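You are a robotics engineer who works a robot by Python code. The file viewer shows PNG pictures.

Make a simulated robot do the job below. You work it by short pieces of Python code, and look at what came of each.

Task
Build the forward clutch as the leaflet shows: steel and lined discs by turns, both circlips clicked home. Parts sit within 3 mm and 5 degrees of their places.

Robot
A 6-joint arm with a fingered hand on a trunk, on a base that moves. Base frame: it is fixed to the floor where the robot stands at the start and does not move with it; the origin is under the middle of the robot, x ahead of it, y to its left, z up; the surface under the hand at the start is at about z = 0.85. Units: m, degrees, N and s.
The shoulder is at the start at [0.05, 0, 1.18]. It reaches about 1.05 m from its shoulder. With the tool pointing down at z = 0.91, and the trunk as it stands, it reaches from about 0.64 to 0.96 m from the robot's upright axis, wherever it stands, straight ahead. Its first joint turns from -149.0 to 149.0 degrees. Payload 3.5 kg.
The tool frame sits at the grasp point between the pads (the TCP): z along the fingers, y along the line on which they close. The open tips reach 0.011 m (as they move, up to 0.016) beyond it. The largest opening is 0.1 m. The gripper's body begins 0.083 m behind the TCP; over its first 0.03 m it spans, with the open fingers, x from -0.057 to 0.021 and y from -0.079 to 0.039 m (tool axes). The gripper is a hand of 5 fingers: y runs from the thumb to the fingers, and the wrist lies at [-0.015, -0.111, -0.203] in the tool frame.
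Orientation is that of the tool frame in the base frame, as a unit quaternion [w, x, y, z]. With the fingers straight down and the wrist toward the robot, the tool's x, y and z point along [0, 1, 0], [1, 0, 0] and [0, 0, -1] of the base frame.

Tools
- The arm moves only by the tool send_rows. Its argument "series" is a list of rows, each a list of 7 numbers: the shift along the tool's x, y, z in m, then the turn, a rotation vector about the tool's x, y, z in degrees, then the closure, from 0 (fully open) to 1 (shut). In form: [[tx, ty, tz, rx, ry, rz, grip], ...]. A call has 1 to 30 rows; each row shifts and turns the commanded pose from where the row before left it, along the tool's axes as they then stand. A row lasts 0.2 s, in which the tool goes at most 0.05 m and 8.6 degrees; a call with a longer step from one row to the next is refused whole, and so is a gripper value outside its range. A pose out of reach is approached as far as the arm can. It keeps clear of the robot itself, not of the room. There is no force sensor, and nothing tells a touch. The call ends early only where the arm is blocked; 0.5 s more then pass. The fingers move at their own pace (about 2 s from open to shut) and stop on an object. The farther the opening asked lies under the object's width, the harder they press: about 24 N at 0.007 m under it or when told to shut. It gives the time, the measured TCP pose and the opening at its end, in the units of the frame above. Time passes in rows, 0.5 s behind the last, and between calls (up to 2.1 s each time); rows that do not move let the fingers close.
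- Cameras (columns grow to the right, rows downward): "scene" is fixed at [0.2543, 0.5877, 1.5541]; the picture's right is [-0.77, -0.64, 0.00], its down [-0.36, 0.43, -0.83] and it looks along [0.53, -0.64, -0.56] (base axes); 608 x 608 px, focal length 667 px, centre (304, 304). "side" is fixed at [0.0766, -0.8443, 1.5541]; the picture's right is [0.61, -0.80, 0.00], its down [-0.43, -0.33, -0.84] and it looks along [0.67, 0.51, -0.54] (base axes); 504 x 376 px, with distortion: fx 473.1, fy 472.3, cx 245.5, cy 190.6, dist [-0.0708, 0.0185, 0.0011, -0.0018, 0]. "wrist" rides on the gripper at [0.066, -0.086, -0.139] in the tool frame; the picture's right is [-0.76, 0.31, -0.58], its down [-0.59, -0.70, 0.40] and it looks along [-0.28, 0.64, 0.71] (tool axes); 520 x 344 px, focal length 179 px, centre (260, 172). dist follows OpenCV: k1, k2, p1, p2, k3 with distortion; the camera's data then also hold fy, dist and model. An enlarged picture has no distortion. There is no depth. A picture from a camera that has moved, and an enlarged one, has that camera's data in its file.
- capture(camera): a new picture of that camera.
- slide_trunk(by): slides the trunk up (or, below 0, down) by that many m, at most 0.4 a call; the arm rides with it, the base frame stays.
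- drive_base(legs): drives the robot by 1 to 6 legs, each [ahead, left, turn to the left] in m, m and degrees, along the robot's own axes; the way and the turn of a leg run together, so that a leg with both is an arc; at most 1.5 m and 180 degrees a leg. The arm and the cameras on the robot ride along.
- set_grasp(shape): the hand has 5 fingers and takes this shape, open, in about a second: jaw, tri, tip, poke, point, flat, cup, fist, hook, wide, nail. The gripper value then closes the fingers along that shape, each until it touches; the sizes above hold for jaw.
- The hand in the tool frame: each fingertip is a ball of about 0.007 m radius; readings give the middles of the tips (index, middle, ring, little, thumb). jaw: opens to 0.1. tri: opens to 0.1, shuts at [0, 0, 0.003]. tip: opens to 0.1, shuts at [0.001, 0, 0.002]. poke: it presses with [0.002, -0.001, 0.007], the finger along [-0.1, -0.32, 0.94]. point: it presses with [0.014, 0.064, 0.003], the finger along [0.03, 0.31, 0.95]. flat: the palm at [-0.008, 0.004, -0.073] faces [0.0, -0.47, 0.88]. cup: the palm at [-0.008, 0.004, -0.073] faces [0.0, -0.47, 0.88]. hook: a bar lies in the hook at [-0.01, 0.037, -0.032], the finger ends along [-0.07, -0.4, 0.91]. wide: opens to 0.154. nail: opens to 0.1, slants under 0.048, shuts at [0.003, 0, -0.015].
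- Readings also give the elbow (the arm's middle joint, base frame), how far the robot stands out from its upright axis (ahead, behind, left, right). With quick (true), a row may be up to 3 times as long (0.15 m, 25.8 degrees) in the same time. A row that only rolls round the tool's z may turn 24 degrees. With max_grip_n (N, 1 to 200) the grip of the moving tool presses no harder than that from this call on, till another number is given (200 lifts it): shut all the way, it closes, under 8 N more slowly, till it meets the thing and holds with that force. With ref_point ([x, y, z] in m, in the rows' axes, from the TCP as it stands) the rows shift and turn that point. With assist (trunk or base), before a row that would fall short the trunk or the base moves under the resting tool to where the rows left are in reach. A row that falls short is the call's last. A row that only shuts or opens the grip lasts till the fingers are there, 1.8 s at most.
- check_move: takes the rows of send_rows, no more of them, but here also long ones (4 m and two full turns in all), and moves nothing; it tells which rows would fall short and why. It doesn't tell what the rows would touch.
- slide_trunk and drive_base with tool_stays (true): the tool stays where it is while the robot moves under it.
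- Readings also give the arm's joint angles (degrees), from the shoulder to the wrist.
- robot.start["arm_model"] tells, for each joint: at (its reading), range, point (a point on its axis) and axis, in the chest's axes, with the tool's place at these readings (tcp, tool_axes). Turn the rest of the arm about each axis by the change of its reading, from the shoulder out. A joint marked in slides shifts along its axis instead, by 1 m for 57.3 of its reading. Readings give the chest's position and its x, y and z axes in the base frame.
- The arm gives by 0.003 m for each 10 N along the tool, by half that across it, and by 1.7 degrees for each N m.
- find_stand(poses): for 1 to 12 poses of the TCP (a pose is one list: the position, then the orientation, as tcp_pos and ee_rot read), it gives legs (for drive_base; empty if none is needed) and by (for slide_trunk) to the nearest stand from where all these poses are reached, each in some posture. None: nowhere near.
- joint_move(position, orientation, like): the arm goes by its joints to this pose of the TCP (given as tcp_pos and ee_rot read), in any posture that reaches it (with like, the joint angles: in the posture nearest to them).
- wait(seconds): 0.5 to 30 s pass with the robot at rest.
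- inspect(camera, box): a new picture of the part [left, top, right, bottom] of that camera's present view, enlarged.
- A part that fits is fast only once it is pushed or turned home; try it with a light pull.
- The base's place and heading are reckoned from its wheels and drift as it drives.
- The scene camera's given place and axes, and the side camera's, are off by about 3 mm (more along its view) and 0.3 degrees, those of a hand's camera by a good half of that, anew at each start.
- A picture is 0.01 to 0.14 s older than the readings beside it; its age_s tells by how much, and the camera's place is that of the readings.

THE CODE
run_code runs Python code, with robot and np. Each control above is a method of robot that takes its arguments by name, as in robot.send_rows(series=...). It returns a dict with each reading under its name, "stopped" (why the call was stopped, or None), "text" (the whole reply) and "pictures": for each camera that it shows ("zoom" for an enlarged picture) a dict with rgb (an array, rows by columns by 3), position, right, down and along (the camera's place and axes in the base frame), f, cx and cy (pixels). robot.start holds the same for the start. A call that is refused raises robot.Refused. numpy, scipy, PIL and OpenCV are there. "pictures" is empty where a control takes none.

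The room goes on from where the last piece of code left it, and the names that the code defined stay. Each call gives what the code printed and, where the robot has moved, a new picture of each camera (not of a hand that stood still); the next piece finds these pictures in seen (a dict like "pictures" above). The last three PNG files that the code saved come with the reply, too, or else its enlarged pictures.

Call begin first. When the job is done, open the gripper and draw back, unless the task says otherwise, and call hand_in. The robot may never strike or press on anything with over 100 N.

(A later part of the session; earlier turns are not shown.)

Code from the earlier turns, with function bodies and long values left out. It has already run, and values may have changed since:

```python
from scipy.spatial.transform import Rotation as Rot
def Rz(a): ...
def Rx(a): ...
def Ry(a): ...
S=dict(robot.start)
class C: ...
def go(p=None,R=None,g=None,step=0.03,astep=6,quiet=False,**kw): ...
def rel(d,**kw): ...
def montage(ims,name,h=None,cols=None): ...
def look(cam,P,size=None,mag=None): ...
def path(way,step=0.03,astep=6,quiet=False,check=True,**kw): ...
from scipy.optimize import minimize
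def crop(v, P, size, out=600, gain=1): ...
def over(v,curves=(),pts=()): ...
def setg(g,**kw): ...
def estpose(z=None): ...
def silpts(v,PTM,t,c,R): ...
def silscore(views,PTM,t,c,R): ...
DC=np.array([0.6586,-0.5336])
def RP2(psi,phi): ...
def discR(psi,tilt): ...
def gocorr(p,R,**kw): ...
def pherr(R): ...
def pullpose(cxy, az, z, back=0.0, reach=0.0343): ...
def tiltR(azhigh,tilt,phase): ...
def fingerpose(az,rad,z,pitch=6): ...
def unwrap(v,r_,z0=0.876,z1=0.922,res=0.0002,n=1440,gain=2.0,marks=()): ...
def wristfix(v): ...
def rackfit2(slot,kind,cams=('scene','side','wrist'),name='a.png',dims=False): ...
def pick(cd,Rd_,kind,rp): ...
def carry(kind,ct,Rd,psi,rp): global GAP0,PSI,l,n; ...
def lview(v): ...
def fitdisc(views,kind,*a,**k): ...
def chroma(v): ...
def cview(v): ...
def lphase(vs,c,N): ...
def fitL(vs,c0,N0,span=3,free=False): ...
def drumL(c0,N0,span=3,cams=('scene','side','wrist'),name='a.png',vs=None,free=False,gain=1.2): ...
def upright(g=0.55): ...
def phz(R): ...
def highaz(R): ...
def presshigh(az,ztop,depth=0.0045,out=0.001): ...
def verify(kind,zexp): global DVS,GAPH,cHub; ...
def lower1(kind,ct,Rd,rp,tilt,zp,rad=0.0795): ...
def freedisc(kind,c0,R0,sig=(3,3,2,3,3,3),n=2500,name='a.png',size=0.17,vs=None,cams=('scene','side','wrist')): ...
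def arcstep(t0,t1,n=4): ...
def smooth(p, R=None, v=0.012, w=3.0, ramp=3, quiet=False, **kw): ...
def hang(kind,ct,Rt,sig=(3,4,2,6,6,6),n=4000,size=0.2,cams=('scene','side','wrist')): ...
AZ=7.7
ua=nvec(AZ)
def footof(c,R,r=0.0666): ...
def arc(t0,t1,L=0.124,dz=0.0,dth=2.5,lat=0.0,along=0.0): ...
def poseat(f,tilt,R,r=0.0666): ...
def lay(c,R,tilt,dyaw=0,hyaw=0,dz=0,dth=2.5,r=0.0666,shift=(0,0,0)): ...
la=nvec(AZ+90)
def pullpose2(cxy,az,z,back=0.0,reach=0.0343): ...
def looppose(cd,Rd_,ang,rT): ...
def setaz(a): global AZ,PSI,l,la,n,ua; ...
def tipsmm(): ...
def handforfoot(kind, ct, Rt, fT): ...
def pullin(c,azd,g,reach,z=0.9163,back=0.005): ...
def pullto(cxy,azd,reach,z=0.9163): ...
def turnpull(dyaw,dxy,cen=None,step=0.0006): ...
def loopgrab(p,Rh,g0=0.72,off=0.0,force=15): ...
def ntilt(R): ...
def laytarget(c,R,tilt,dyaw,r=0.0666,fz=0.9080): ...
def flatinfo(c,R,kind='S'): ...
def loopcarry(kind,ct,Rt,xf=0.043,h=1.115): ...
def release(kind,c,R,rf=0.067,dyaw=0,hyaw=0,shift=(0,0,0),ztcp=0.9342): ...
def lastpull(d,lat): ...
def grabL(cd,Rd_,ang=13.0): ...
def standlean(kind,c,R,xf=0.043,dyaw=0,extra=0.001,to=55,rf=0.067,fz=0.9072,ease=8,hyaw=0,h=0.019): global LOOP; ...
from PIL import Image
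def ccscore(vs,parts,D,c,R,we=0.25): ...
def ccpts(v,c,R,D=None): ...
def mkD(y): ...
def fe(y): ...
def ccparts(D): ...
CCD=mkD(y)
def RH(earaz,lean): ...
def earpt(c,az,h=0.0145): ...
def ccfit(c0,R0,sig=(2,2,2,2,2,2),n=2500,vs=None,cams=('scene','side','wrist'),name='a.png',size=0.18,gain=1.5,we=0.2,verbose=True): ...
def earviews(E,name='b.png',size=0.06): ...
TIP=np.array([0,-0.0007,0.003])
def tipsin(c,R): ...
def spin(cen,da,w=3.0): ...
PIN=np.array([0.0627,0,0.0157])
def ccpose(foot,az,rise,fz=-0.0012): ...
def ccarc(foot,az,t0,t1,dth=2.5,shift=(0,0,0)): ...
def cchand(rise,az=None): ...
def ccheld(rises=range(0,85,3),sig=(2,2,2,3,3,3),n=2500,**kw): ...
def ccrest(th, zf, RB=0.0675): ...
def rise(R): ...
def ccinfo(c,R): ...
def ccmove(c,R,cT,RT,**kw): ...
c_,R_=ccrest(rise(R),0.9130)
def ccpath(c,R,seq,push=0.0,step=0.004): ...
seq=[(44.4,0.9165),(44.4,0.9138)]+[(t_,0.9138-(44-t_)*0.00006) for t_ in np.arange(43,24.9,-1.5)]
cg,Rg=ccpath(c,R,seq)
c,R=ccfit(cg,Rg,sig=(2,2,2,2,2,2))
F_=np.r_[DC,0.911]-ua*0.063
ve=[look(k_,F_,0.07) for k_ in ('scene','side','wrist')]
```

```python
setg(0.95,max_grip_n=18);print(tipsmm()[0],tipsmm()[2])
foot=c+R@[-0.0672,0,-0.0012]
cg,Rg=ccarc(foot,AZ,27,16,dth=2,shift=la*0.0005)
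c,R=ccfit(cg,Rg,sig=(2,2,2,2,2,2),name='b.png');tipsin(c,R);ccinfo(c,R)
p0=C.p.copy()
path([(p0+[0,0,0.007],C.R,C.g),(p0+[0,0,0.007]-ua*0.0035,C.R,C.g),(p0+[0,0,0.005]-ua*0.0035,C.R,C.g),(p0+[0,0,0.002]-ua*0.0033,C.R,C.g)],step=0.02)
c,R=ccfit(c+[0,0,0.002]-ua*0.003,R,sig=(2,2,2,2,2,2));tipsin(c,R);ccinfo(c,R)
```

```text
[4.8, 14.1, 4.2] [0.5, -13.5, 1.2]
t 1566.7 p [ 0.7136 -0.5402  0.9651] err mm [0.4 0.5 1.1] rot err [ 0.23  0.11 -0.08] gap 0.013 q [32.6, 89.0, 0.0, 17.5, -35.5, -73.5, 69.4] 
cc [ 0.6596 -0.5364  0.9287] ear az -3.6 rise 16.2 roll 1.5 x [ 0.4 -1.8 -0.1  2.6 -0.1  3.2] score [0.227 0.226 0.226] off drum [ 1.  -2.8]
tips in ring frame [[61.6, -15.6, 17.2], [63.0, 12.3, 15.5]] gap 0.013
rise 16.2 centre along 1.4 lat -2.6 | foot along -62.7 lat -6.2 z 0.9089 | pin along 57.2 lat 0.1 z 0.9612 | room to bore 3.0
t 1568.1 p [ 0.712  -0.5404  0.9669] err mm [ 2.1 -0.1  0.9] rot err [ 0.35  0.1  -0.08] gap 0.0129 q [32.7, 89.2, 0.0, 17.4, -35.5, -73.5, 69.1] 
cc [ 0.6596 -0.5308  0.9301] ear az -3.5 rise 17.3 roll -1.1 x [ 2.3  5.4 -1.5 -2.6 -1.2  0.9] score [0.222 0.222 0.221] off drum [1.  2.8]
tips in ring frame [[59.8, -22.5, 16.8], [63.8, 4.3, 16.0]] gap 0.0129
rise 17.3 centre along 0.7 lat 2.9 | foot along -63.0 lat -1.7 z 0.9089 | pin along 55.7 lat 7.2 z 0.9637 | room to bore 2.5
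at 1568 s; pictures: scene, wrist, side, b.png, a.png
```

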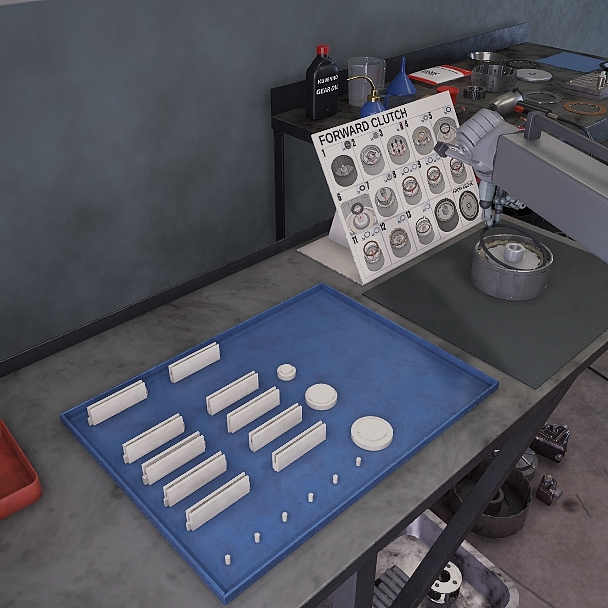

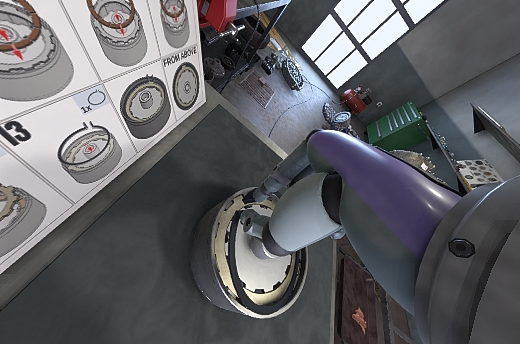

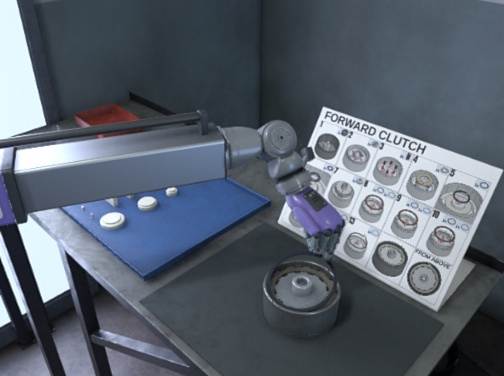

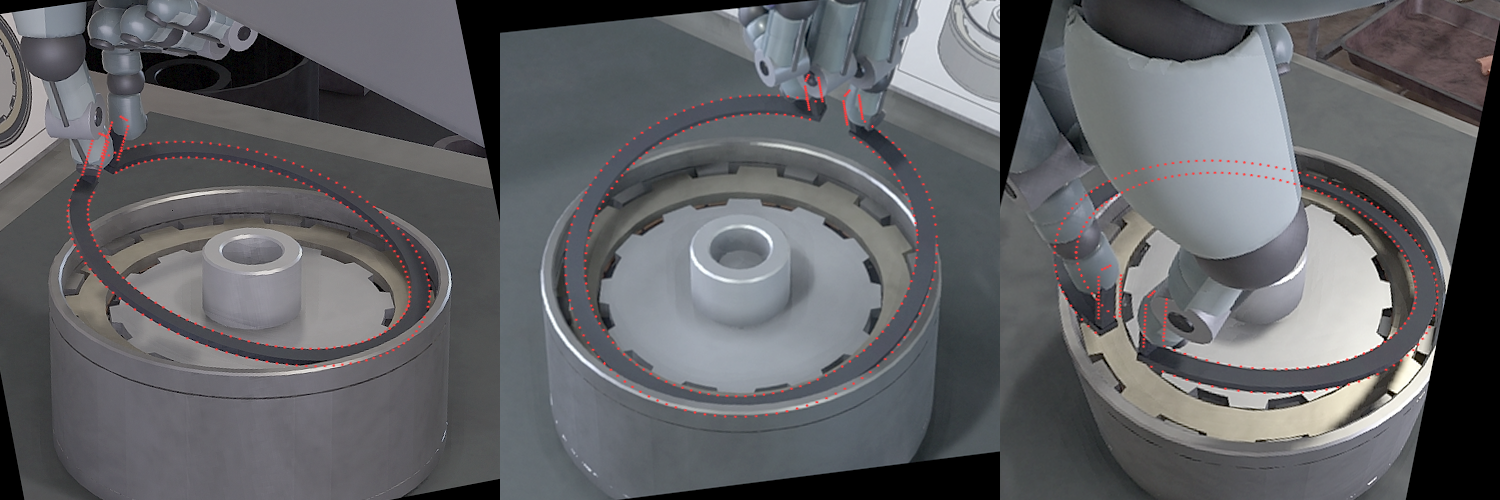

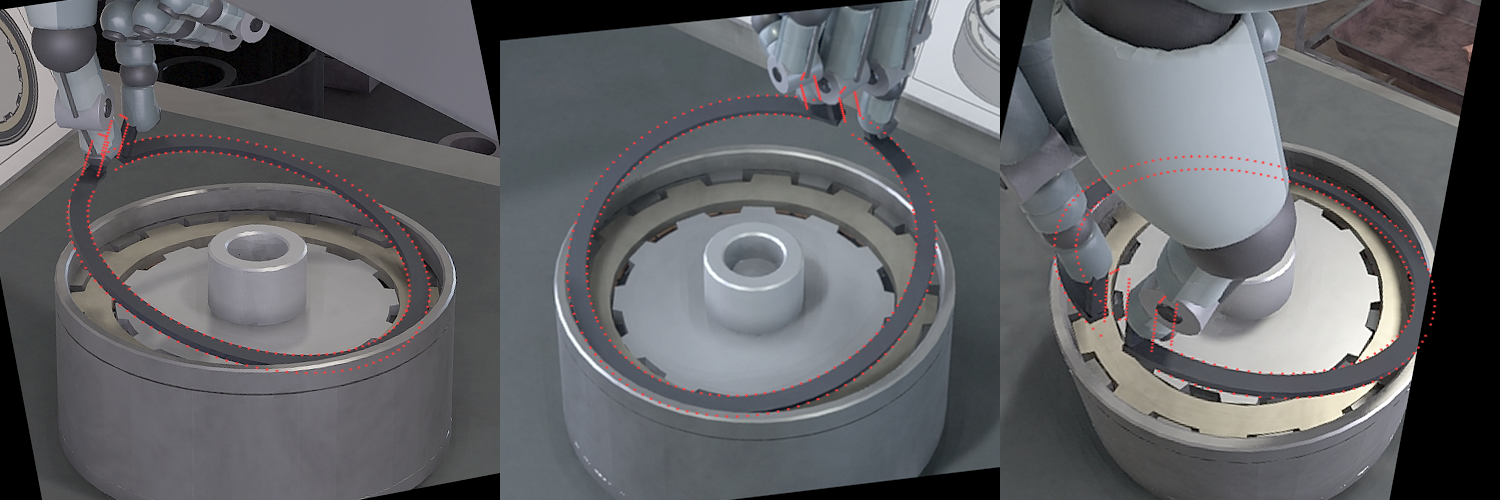

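```python
print(tipsmm(),S['finger_gap'])
pe,Re=estpose()
earviews(pe-[0,0,0.008],size=0.06)
vs=[look(k_,c,0.17) for k_ in ('scene','side','wrist')]
montage([crop(v,c,0.16,500,1.6) for v in vs],'a.png')
```

```text
[[0.6, 15.4, 2.6], [-7.9, -14.6, -49.0], [3.4, -11.6, 2.1]] 0.0129
at 1568 s; pictures: b.png, a.png
```

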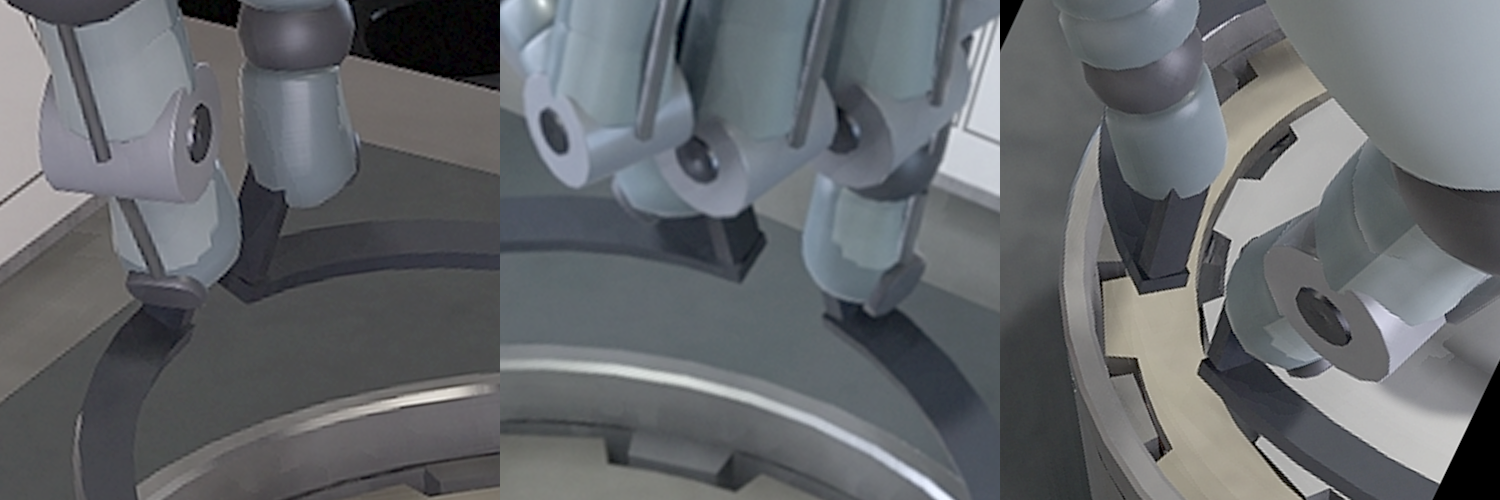

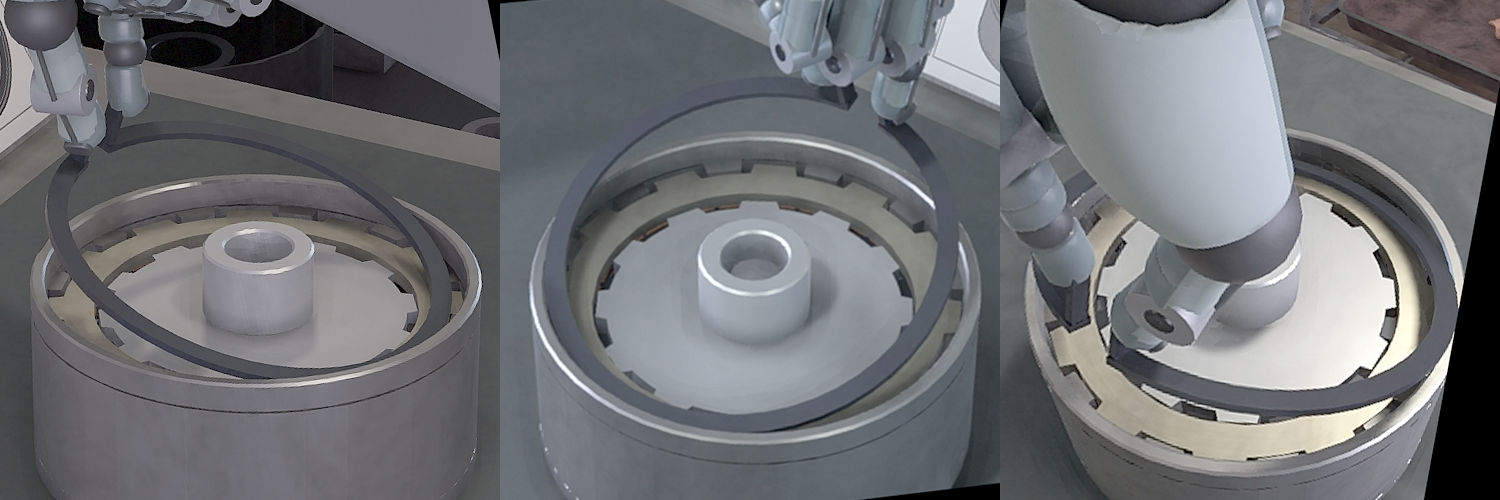

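```python
res=[]
for rz_,rx_ in ((0,0),(-6,0),(6,0),(0,6),(0,-6)):
    c2,R2=ccfit(np.r_[DC,0.929]+ua*0.002,Rz(AZ+rz_)@Rx(rx_)@Ry(-15),sig=(3,3,2,4,3,5),vs=vs,n=2500,we=0.15)
    res.append((ccscore(vs,ccparts(CCD),CCD,c2,R2,0.15),c2,R2))
res.sort(key=lambda a:-a[0]);c,R=ccfit(res[0][1],res[0][2],sig=(.5,.5,.5,.5,.5,.5),vs=vs,n=200,we=0.15);tipsin(c,R);ccinfo(c,R)
```

```text
cc [ 0.6596 -0.5307  0.9301] ear az -11.0 rise 17.3 roll 1.3 x [-1.1  3.   1.5  0.2 -2.4 -4.1] score [0.232 0.231 0.231] off drum [1.  2.9]
cc [ 0.6596 -0.5306  0.9302] ear az -11.1 rise 17.3 roll 1.4 x [-1.3  3.   1.6  2.  -2.3  1.8] score [0.231 0.23  0.228] off drum [1. 3.]
cc [ 0.6596 -0.5309  0.9301] ear az -10.5 rise 17.1 roll 1.2 x [-0.8  3.   1.3 -1.5 -2.3 -9.6] score [0.229 0.229 0.226] off drum [1.  2.7]
cc [ 0.6597 -0.5307  0.9302] ear az -10.6 rise 17.0 roll 1.1 x [-1.   3.2  1.2 -5.9 -2.3 -1.9] score [0.228 0.228 0.228] off drum [1.1 2.9]
cc [ 0.6596 -0.5308  0.9301] ear az -3.5 rise 17.2 roll -1.2 x [-0.9  2.8  1.7  5.9 -2.6  2.4] score [0.228 0.228 0.228] off drum [1.  2.8]
cc [ 0.6596 -0.5307  0.9301] ear az -11.0 rise 17.3 roll 1.3 x [ 0. -0. -0. -0. -0. -0.] score [0.232 0.232 0.232] off drum [1.  2.9]
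tips in ring frame [[62.4, -14.2, 16.7], [62.7, 12.9, 15.9]] gap 0.0129
rise 17.3 centre along 0.6 lat 3.0 | foot along -63.0 lat 7.7 z 0.9090 | pin along 55.6 lat -1.3 z 0.9638 | room to bore 2.5
at 1568 s; pictures: a.png
```

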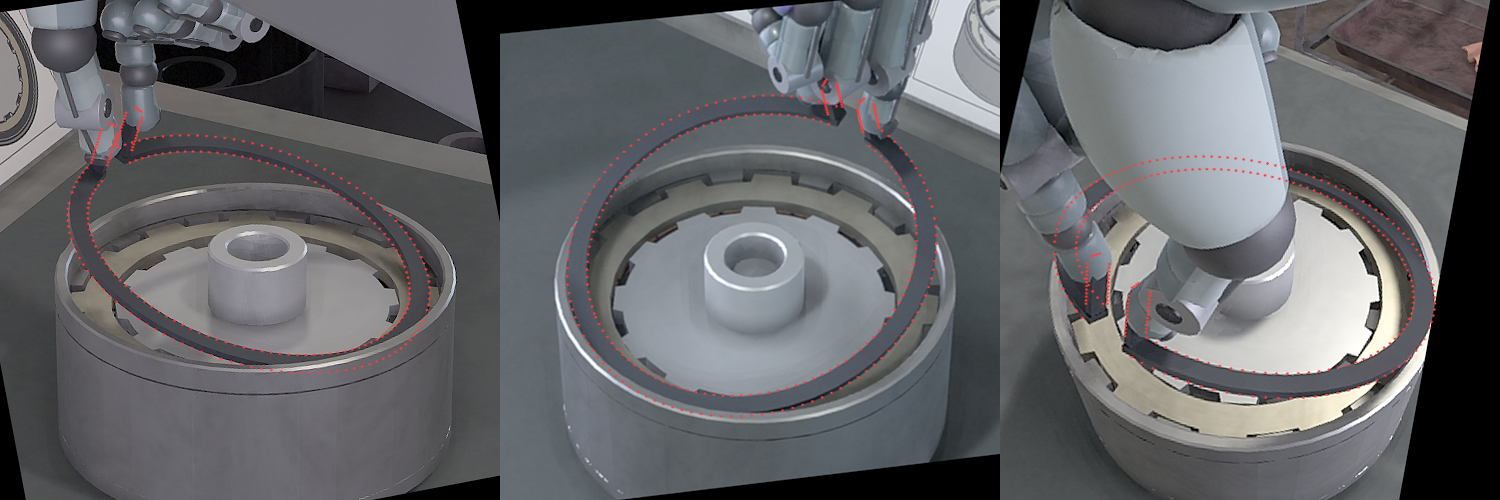

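```python
def halfscore(vs,c,R,ro,a0,a1,w=0.0068):
    th=np.radians(np.linspace(a0,a1,56));e=np.stack([np.cos(th),np.sin(th),0*th],-1);t=np.stack([-np.sin(th),np.cos(th),0*th],-1)
    return silscore(vs,(np.vstack([e*ro,e*(ro-w)]),np.vstack([t,t]),np.vstack([e,-e])),0.0024,c,R)
def freefit(vs,c,R,a0,a1,free_r=True,n=1500):
    def mk(x): return c+R@x[:3]*1e-3,R@Rot.from_rotvec([x[3]/60,x[4]/60,0]).as_matrix(),0.0672+(x[5]*1e-3 if free_r else 0)
    def f(x): return -halfscore(vs,*mk(x),a0,a1)+1e-5*x@x
    Xs=np.random.default_rng(0).normal(size=(n,6))*[2,3,2,3,2,1.5];sc=np.array([f(x) for x in Xs]);best=[]
    for i in np.argsort(sc)[:8]:
        s=minimize(f,Xs[i],method='Nelder-Mead',options=dict(initial_simplex=Xs[i]+np.vstack([np.zeros(6),np.eye(6)*.7]),xatol=.03,fatol=1e-4));best.append((s.fun,s.x))
    best.sort(key=lambda b:b[0]);print(a0,a1,best[0][1].round(1),np.round([-b[0] for b in best[:3]],3));return mk(best[0][1])
A_=freefit(vs,c,R,10,350);H1=freefit(vs,c,R,10,175,False);H2=freefit(vs,c,R,185,350,False)
def hp(v,c,R,ro,a0,a1):
    th=np.radians(np.linspace(a0,a1,56));e=np.stack([np.cos(th),np.sin(th),0*th],-1);t=np.stack([-np.sin(th),np.cos(th),0*th],-1)
    return silpts(v,(np.vstack([e*ro,e*(ro-0.0068)]),np.vstack([t,t]),np.vstack([e,-e])),0.0024,c,R)[0]
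montage([over(crop(v,c,0.16,500,1.6),[hp(v,*A_,10,350)]) for v in vs],'a.png')
montage([over(crop(v,c,0.16,500,1.6),[hp(v,*H1,10,175),hp(v,*H2,185,350)]) for v in vs],'b.png')
```

```text
10 350 [ 0.1 -0.1 -0.2 -0.1 -0.2 -0. ] [0.232 0.231 0.222]
10 175 [-0.1 -0.1  0.3 -0.6 -0.1 -0.7] [0.252 0.252 0.252]
185 350 [ 0.1  0.1  0.   0.   0.  -0. ] [0.219 0.219 0.219]
at 1568 s; pictures: a.png, b.png
```

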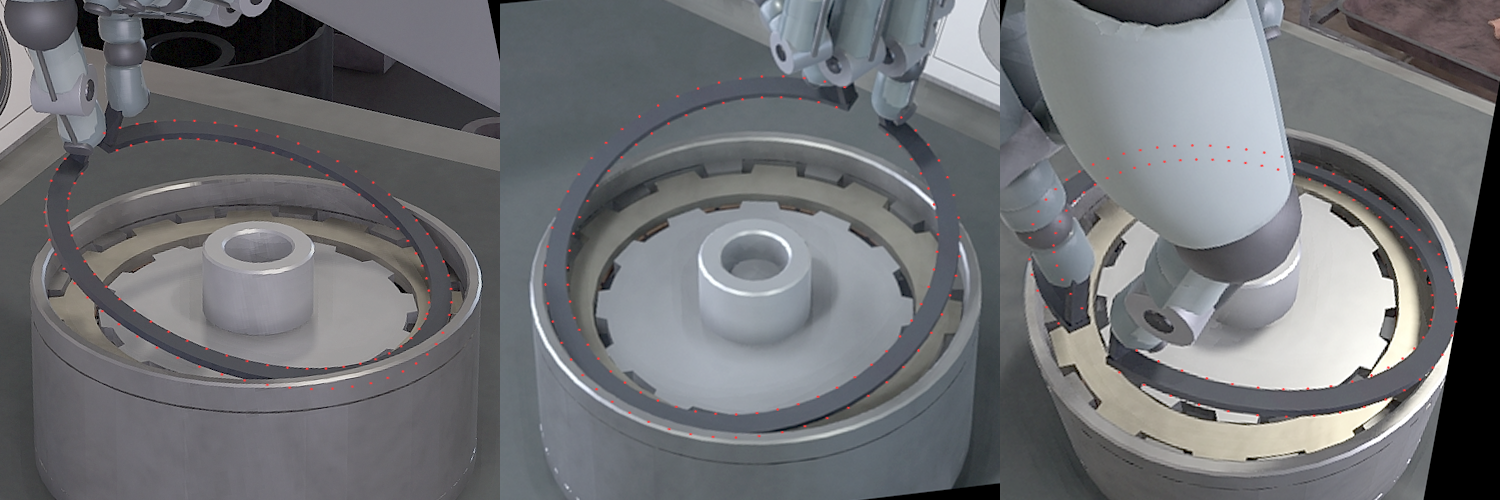

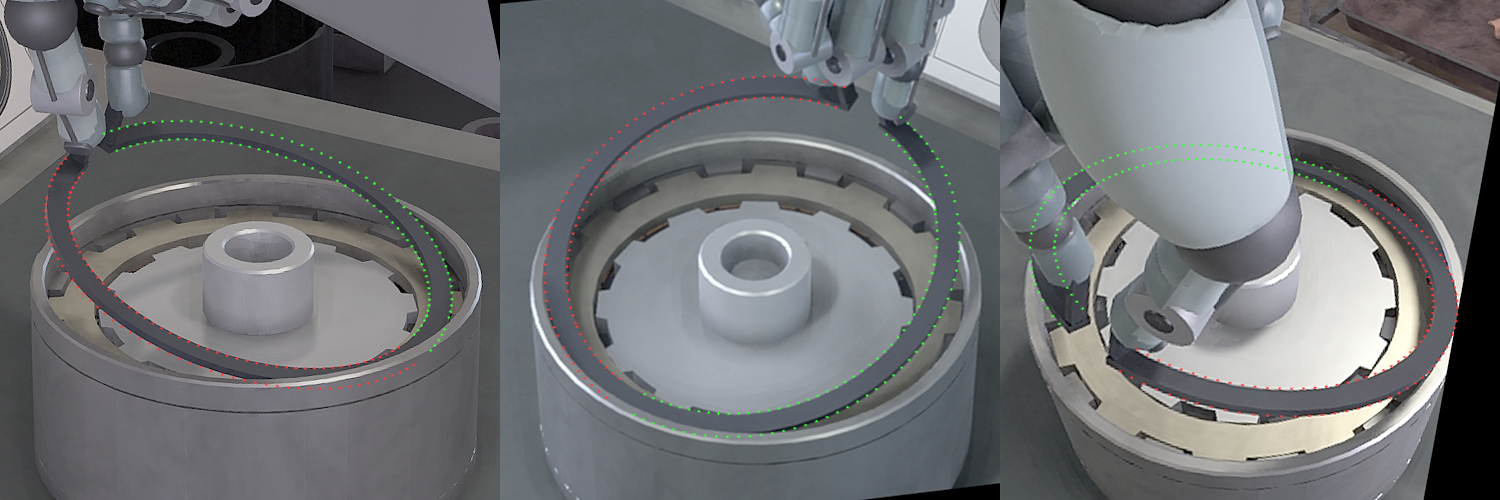

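```python
pin=c+R@PIN;off=C.p-pin
def pinto(al,lat,z,yaw=0,**kw):
    A=Rz(yaw);tgt=np.r_[DC,0]+ua*al*1e-3+la*lat*1e-3+[0,0,z]
    return go(tgt+A@off,A@C.R,**kw)
pinto(59.5,-0.5,0.9630,step=0.002,quiet=True)
setg(0.9,max_grip_n=12);print(tipsmm())
pinto(64.5,-0.3,0.951,step=0.002,quiet=True)
pinto(67.0,0,0.9425,step=0.0015)
c,R=ccfit(np.r_[DC,0.9212]+ua*0.005,Rz(AZ)@Ry(-4.5),sig=(2,2,1.5,2,2,4),n=4000);tipsin(c,R);ccinfo(c,R)
```

```text
[[2.0, 13.4, 3.5], [-7.9, -14.6, -49.0], [0.1, -11.5, 2.3]]
t 1573.4 p [ 0.7207 -0.5382  0.9468] err mm [-0.7  2.2  2. ] rot err [ 0.24  0.22 -0.43] gap 0.0184 q [32.3, 87.7, 0.0, 17.9, -35.8, -72.7, 70.5] 
cc [ 0.6621 -0.5367  0.9193] ear az -5.6 rise 6.5 roll -3.7 x [-1.3 -2.6 -1.8 -3.7 -2.1  2.1] score [0.223 0.218 0.206] off drum [ 3.5 -3.1]
tips in ring frame [[63.4, -11.9, 16.5], [62.3, 12.8, 17.7]] gap 0.0184
rise 6.5 centre along 3.9 lat -2.6 | foot along -62.7 lat -5.2 z 0.9106 | pin along 64.3 lat 0.7 z 0.9419 | room to bore 4.4
at 1573 s; pictures: scene, wrist, side, a.png
```

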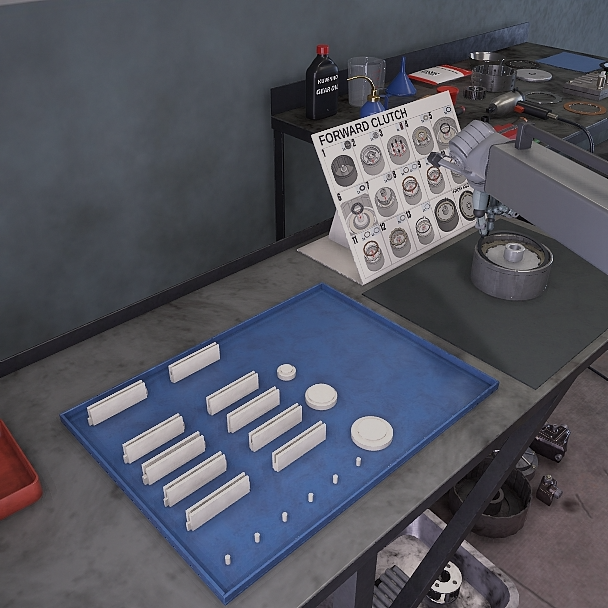

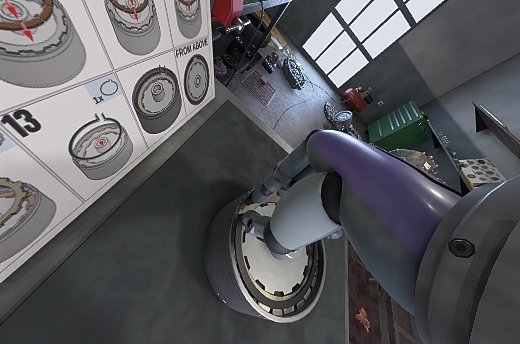

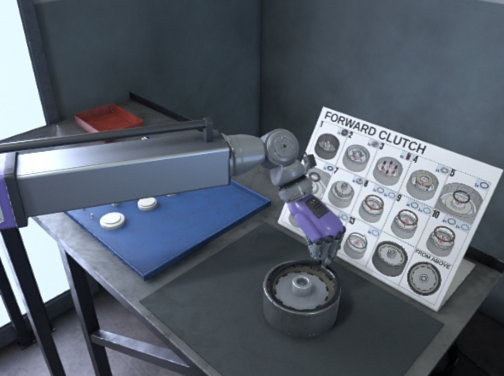

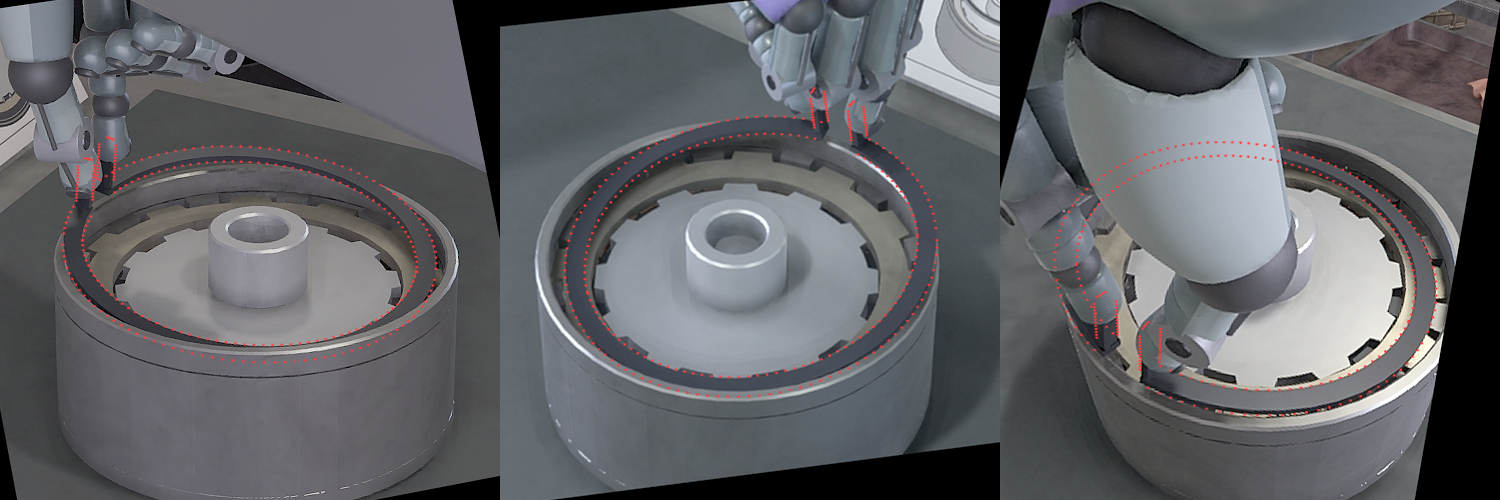

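```python
setg(0.66,max_grip_n=200);robot.wait(seconds=0.5)
rel([0,0,0.035],step=0.006,quiet=True)
c,R=ccfit(c,R,sig=(2,2,1.5,2,2,4),n=4000);ccinfo(c,R)
print('tilt',np.degrees(np.arccos(R[2,2])),'high az-AZ',highaz(R)-AZ)
```

```text
cc [ 0.6623 -0.5371  0.9184] ear az -5.1 rise 5.9 roll -4.2 x [ 0.2 -0.3 -1.  -0.4  0.5  0.6] score [0.244 0.244 0.244] off drum [ 3.7 -3.5]
rise 5.9 centre along 4.2 lat -3.0 | foot along -62.5 lat -6.2 z 0.9103 | pin along 64.8 lat 1.0 z 0.9404 | room to bore 4.7
tilt 7.2289400473602665 high az-AZ -32.939802446390814
at 1577 s; pictures: scene, wrist, side, a.png
```

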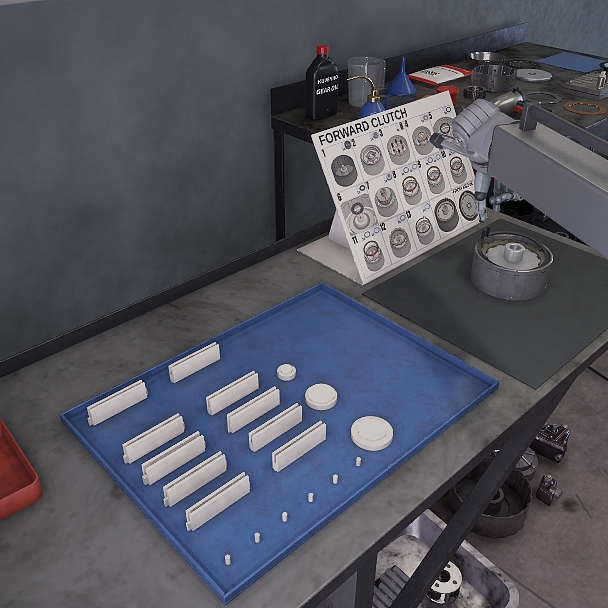

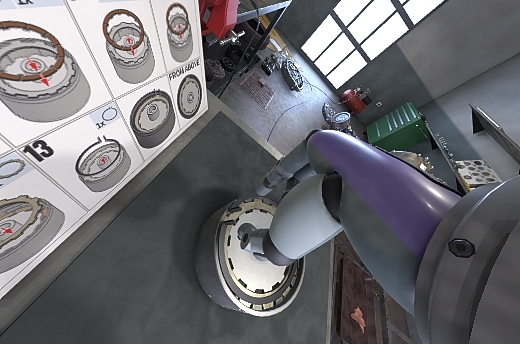

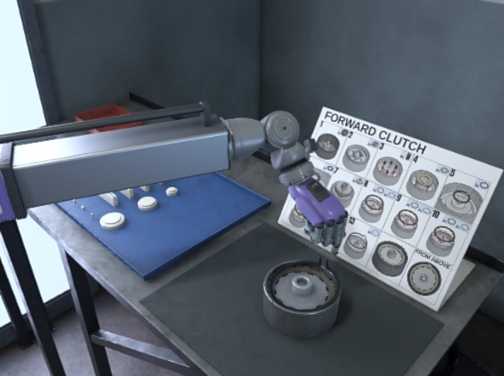

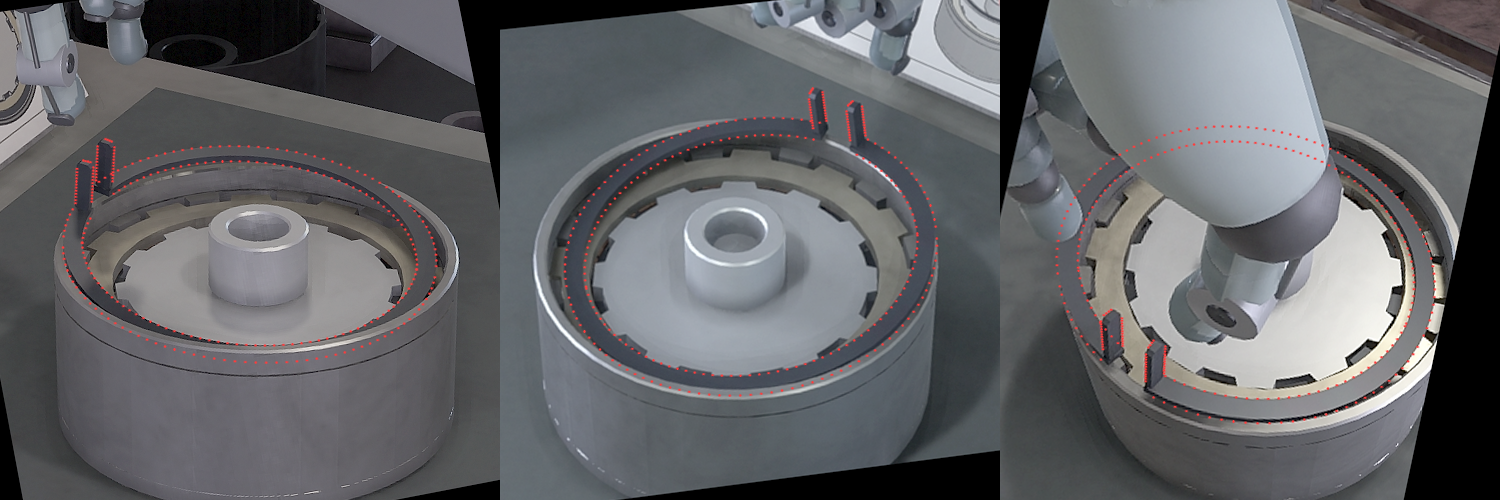

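```python
print(C.p, C.g, c, ccinfo(c,R))
```

```text
rise 5.9 centre along 4.2 lat -3.0 | foot along -62.5 lat -6.2 z 0.9103 | pin along 64.8 lat 1.0 z 0.9404 | room to bore 4.7
[ 0.7214 -0.5404  0.9798] 0.66 [ 0.6623 -0.5371  0.9184] None
at 1577 s; pictures: none, as the robot has not moved
```

```python
c,R=ccfit(c,R,sig=(1.5,)*6)
ccinfo(c,R)
vs=[look(k,np.r_[DC,0.92],0.17) for k in ('scene','side','wrist')]
montage([crop(v,np.r_[DC,0.92],0.17,700,1.5) for v in vs[:2]],'b.png')
L=np.array([0.92,-0.55,0.95])
v=robot.capture(camera='scene')['pictures']['scene'];Image.fromarray(v['rgb']).save('c.png')
print(CCD)
```

```text
cc [ 0.6624 -0.537   0.9184] ear az -5.1 rise 5.9 roll -4.2 x [ 0.   0.1  0.   0.  -0.  -0.1] score [0.244 0.244 0.243] off drum [ 3.8 -3.4]
rise 5.9 centre along 4.2 lat -2.9 | foot along -62.5 lat -6.0 z 0.9103 | pin along 64.8 lat 1.0 z 0.9404 | room to bore 4.7
{'ro': 0.0672, 'ri': 0.0604, 't': 0.0024, 'al': np.float64(7.47106325463977), 'r0': np.float64(0.06117547705073568), 'r1': np.float64(0.06627617418386066), 'h': np.float64(0.02083179258783047), 'te': np.float64(0.0032215385482559982)}
at 1577 s; pictures: a.png, b.png, c.png
```

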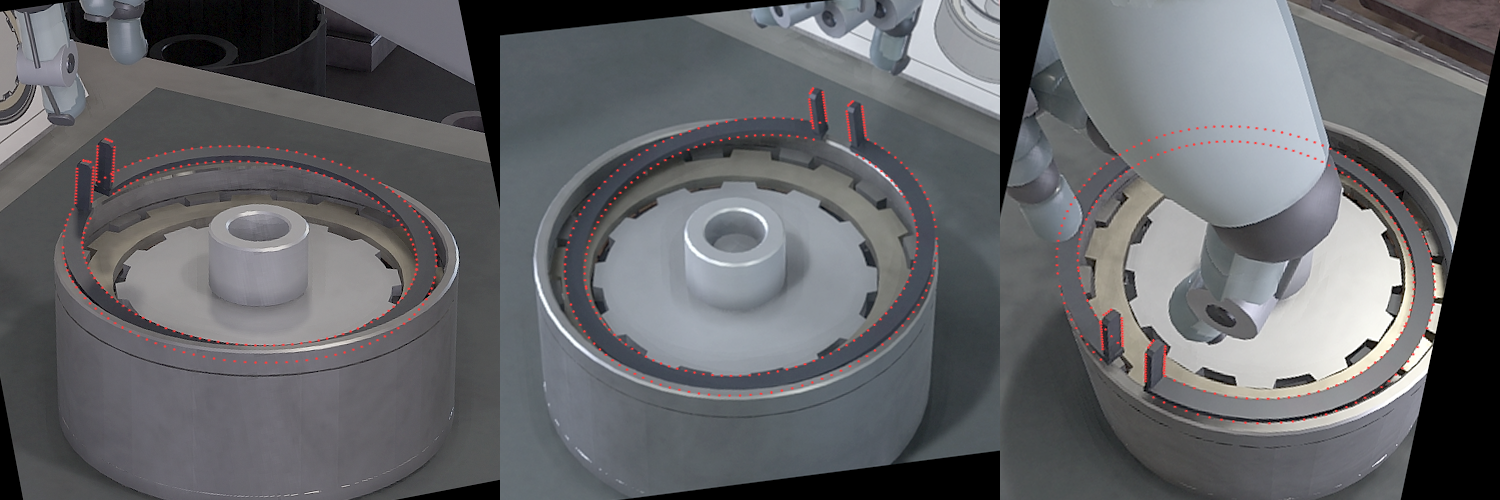

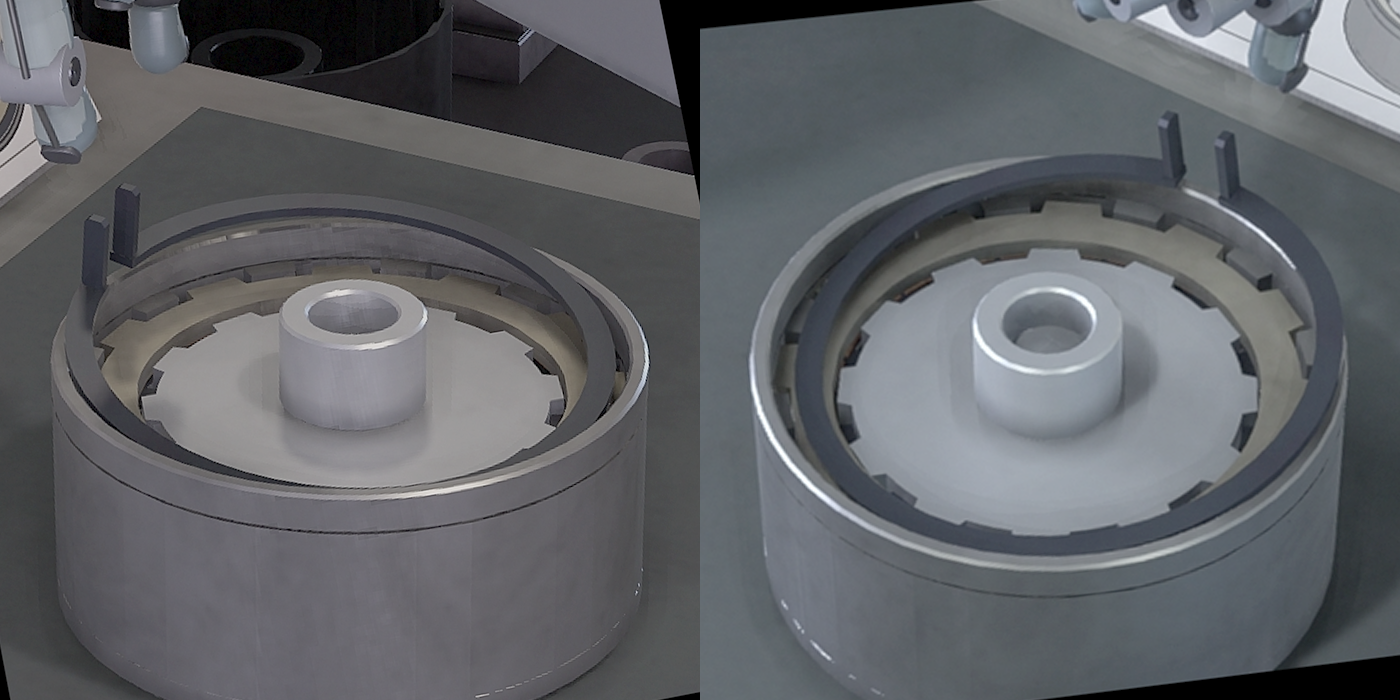

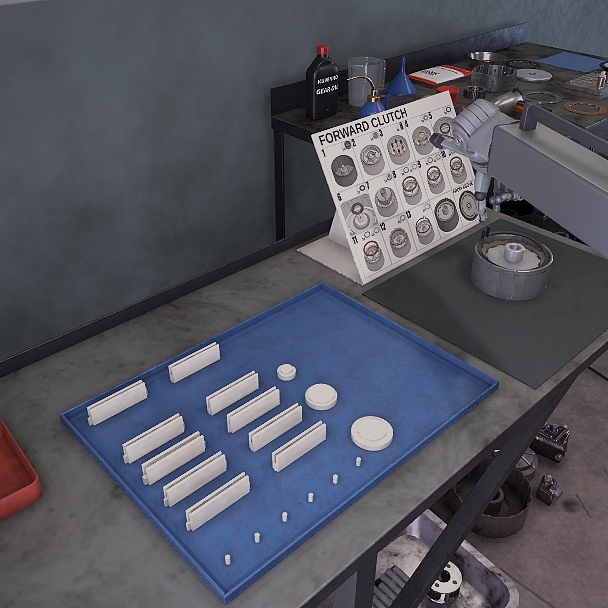

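```python
Rh=R@RP2(-90,0)
print(Rot.from_matrix(C.R.T@Rh).as_rotvec(degrees=True).round(1))
p=c+R@[0.063,0,0.014]-Rh@TIP
go(p+R@[0,0,0.02],Rh,quiet=True)
gocorr(p+R@[0,0,0.012],Rh,step=0.005,quiet=True)
tipsin(c,R)
gocorr(p,Rh,step=0.004,quiet=True)
tipsin(c,R)
earviews(c+R@[0.063,0,0.012])
```

```text
[-2.6  6.  -1.2]
tips in ring frame [[62.7, -24.2, 25.4], [62.9, 23.9, 25.8]] gap 0.0357
tips in ring frame [[63.0, -23.7, 13.5], [62.8, 24.4, 13.7]] gap 0.0357
at 1580 s; pictures: scene, wrist, side, b.png
```

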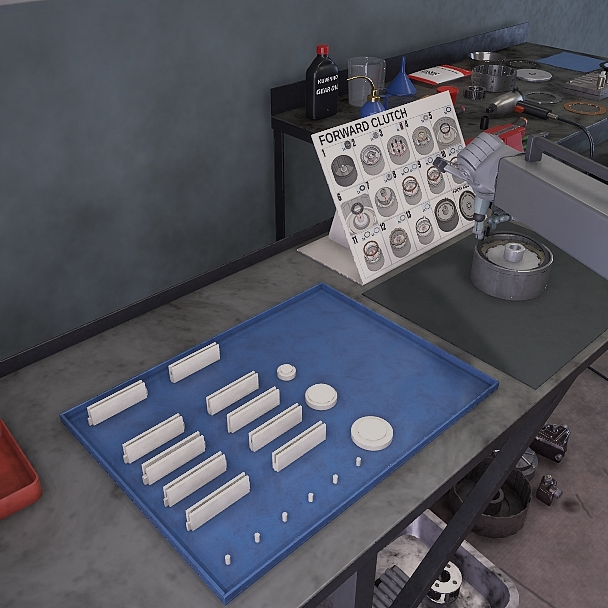

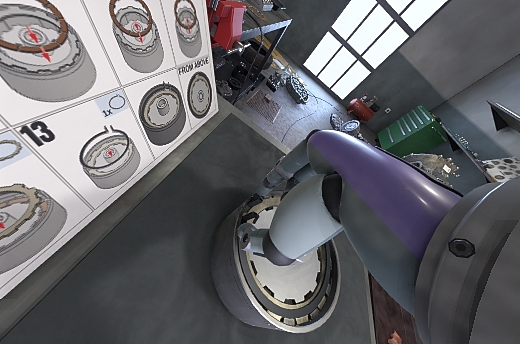

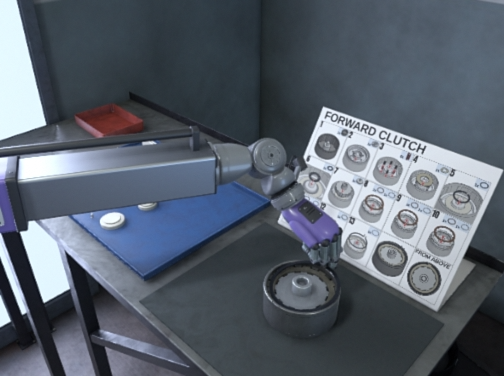

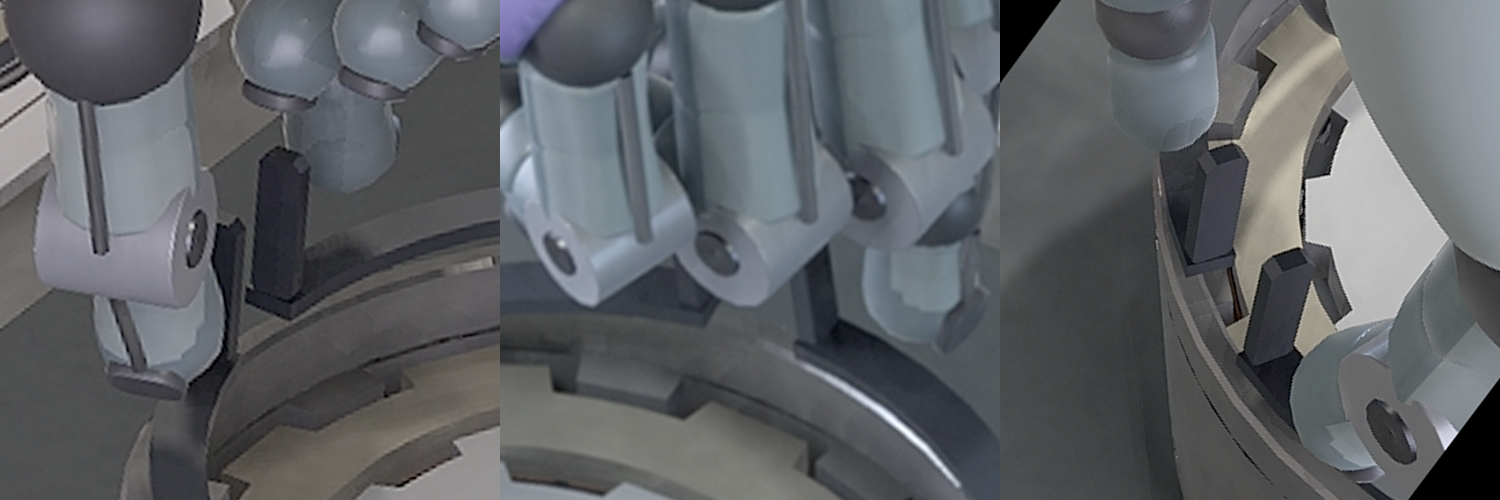

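```python
setg(0.75,max_grip_n=11); setg(0.9)
tipsin(c,R)
c1,R1=ccfit(c,R,sig=(1.5,)*6); ccinfo(c1,R1); tipsin(c1,R1)
earviews(c1+R1@[0.063,0,0.012])
z=robot.inspect(camera='wrist',box=[60,50,230,200])['pictures']['zoom'];Image.fromarray(z['rgb']).resize((1020,900),Image.BICUBIC).save('c.png')
```

```text
tips in ring frame [[63.8, -16.1, 13.9], [62.2, 12.7, 15.9]] gap 0.021
cc [ 0.6623 -0.5377  0.9186] ear az -5.6 rise 6.1 roll -4.1 x [ 0.  -0.7  0.2  0.  -0.1 -0.5] score [0.227 0.226 0.226] off drum [ 3.7 -4.1]
rise 6.1 centre along 4.2 lat -3.6 | foot along -62.4 lat -6.1 z 0.9103 | pin along 64.8 lat -0.2 z 0.9408 | room to bore 4.8
tips in ring frame [[63.9, -14.9, 13.6], [62.1, 13.8, 15.6]] gap 0.021
at 1583 s; pictures: scene, wrist, side, a.png, b.png, c.png
```

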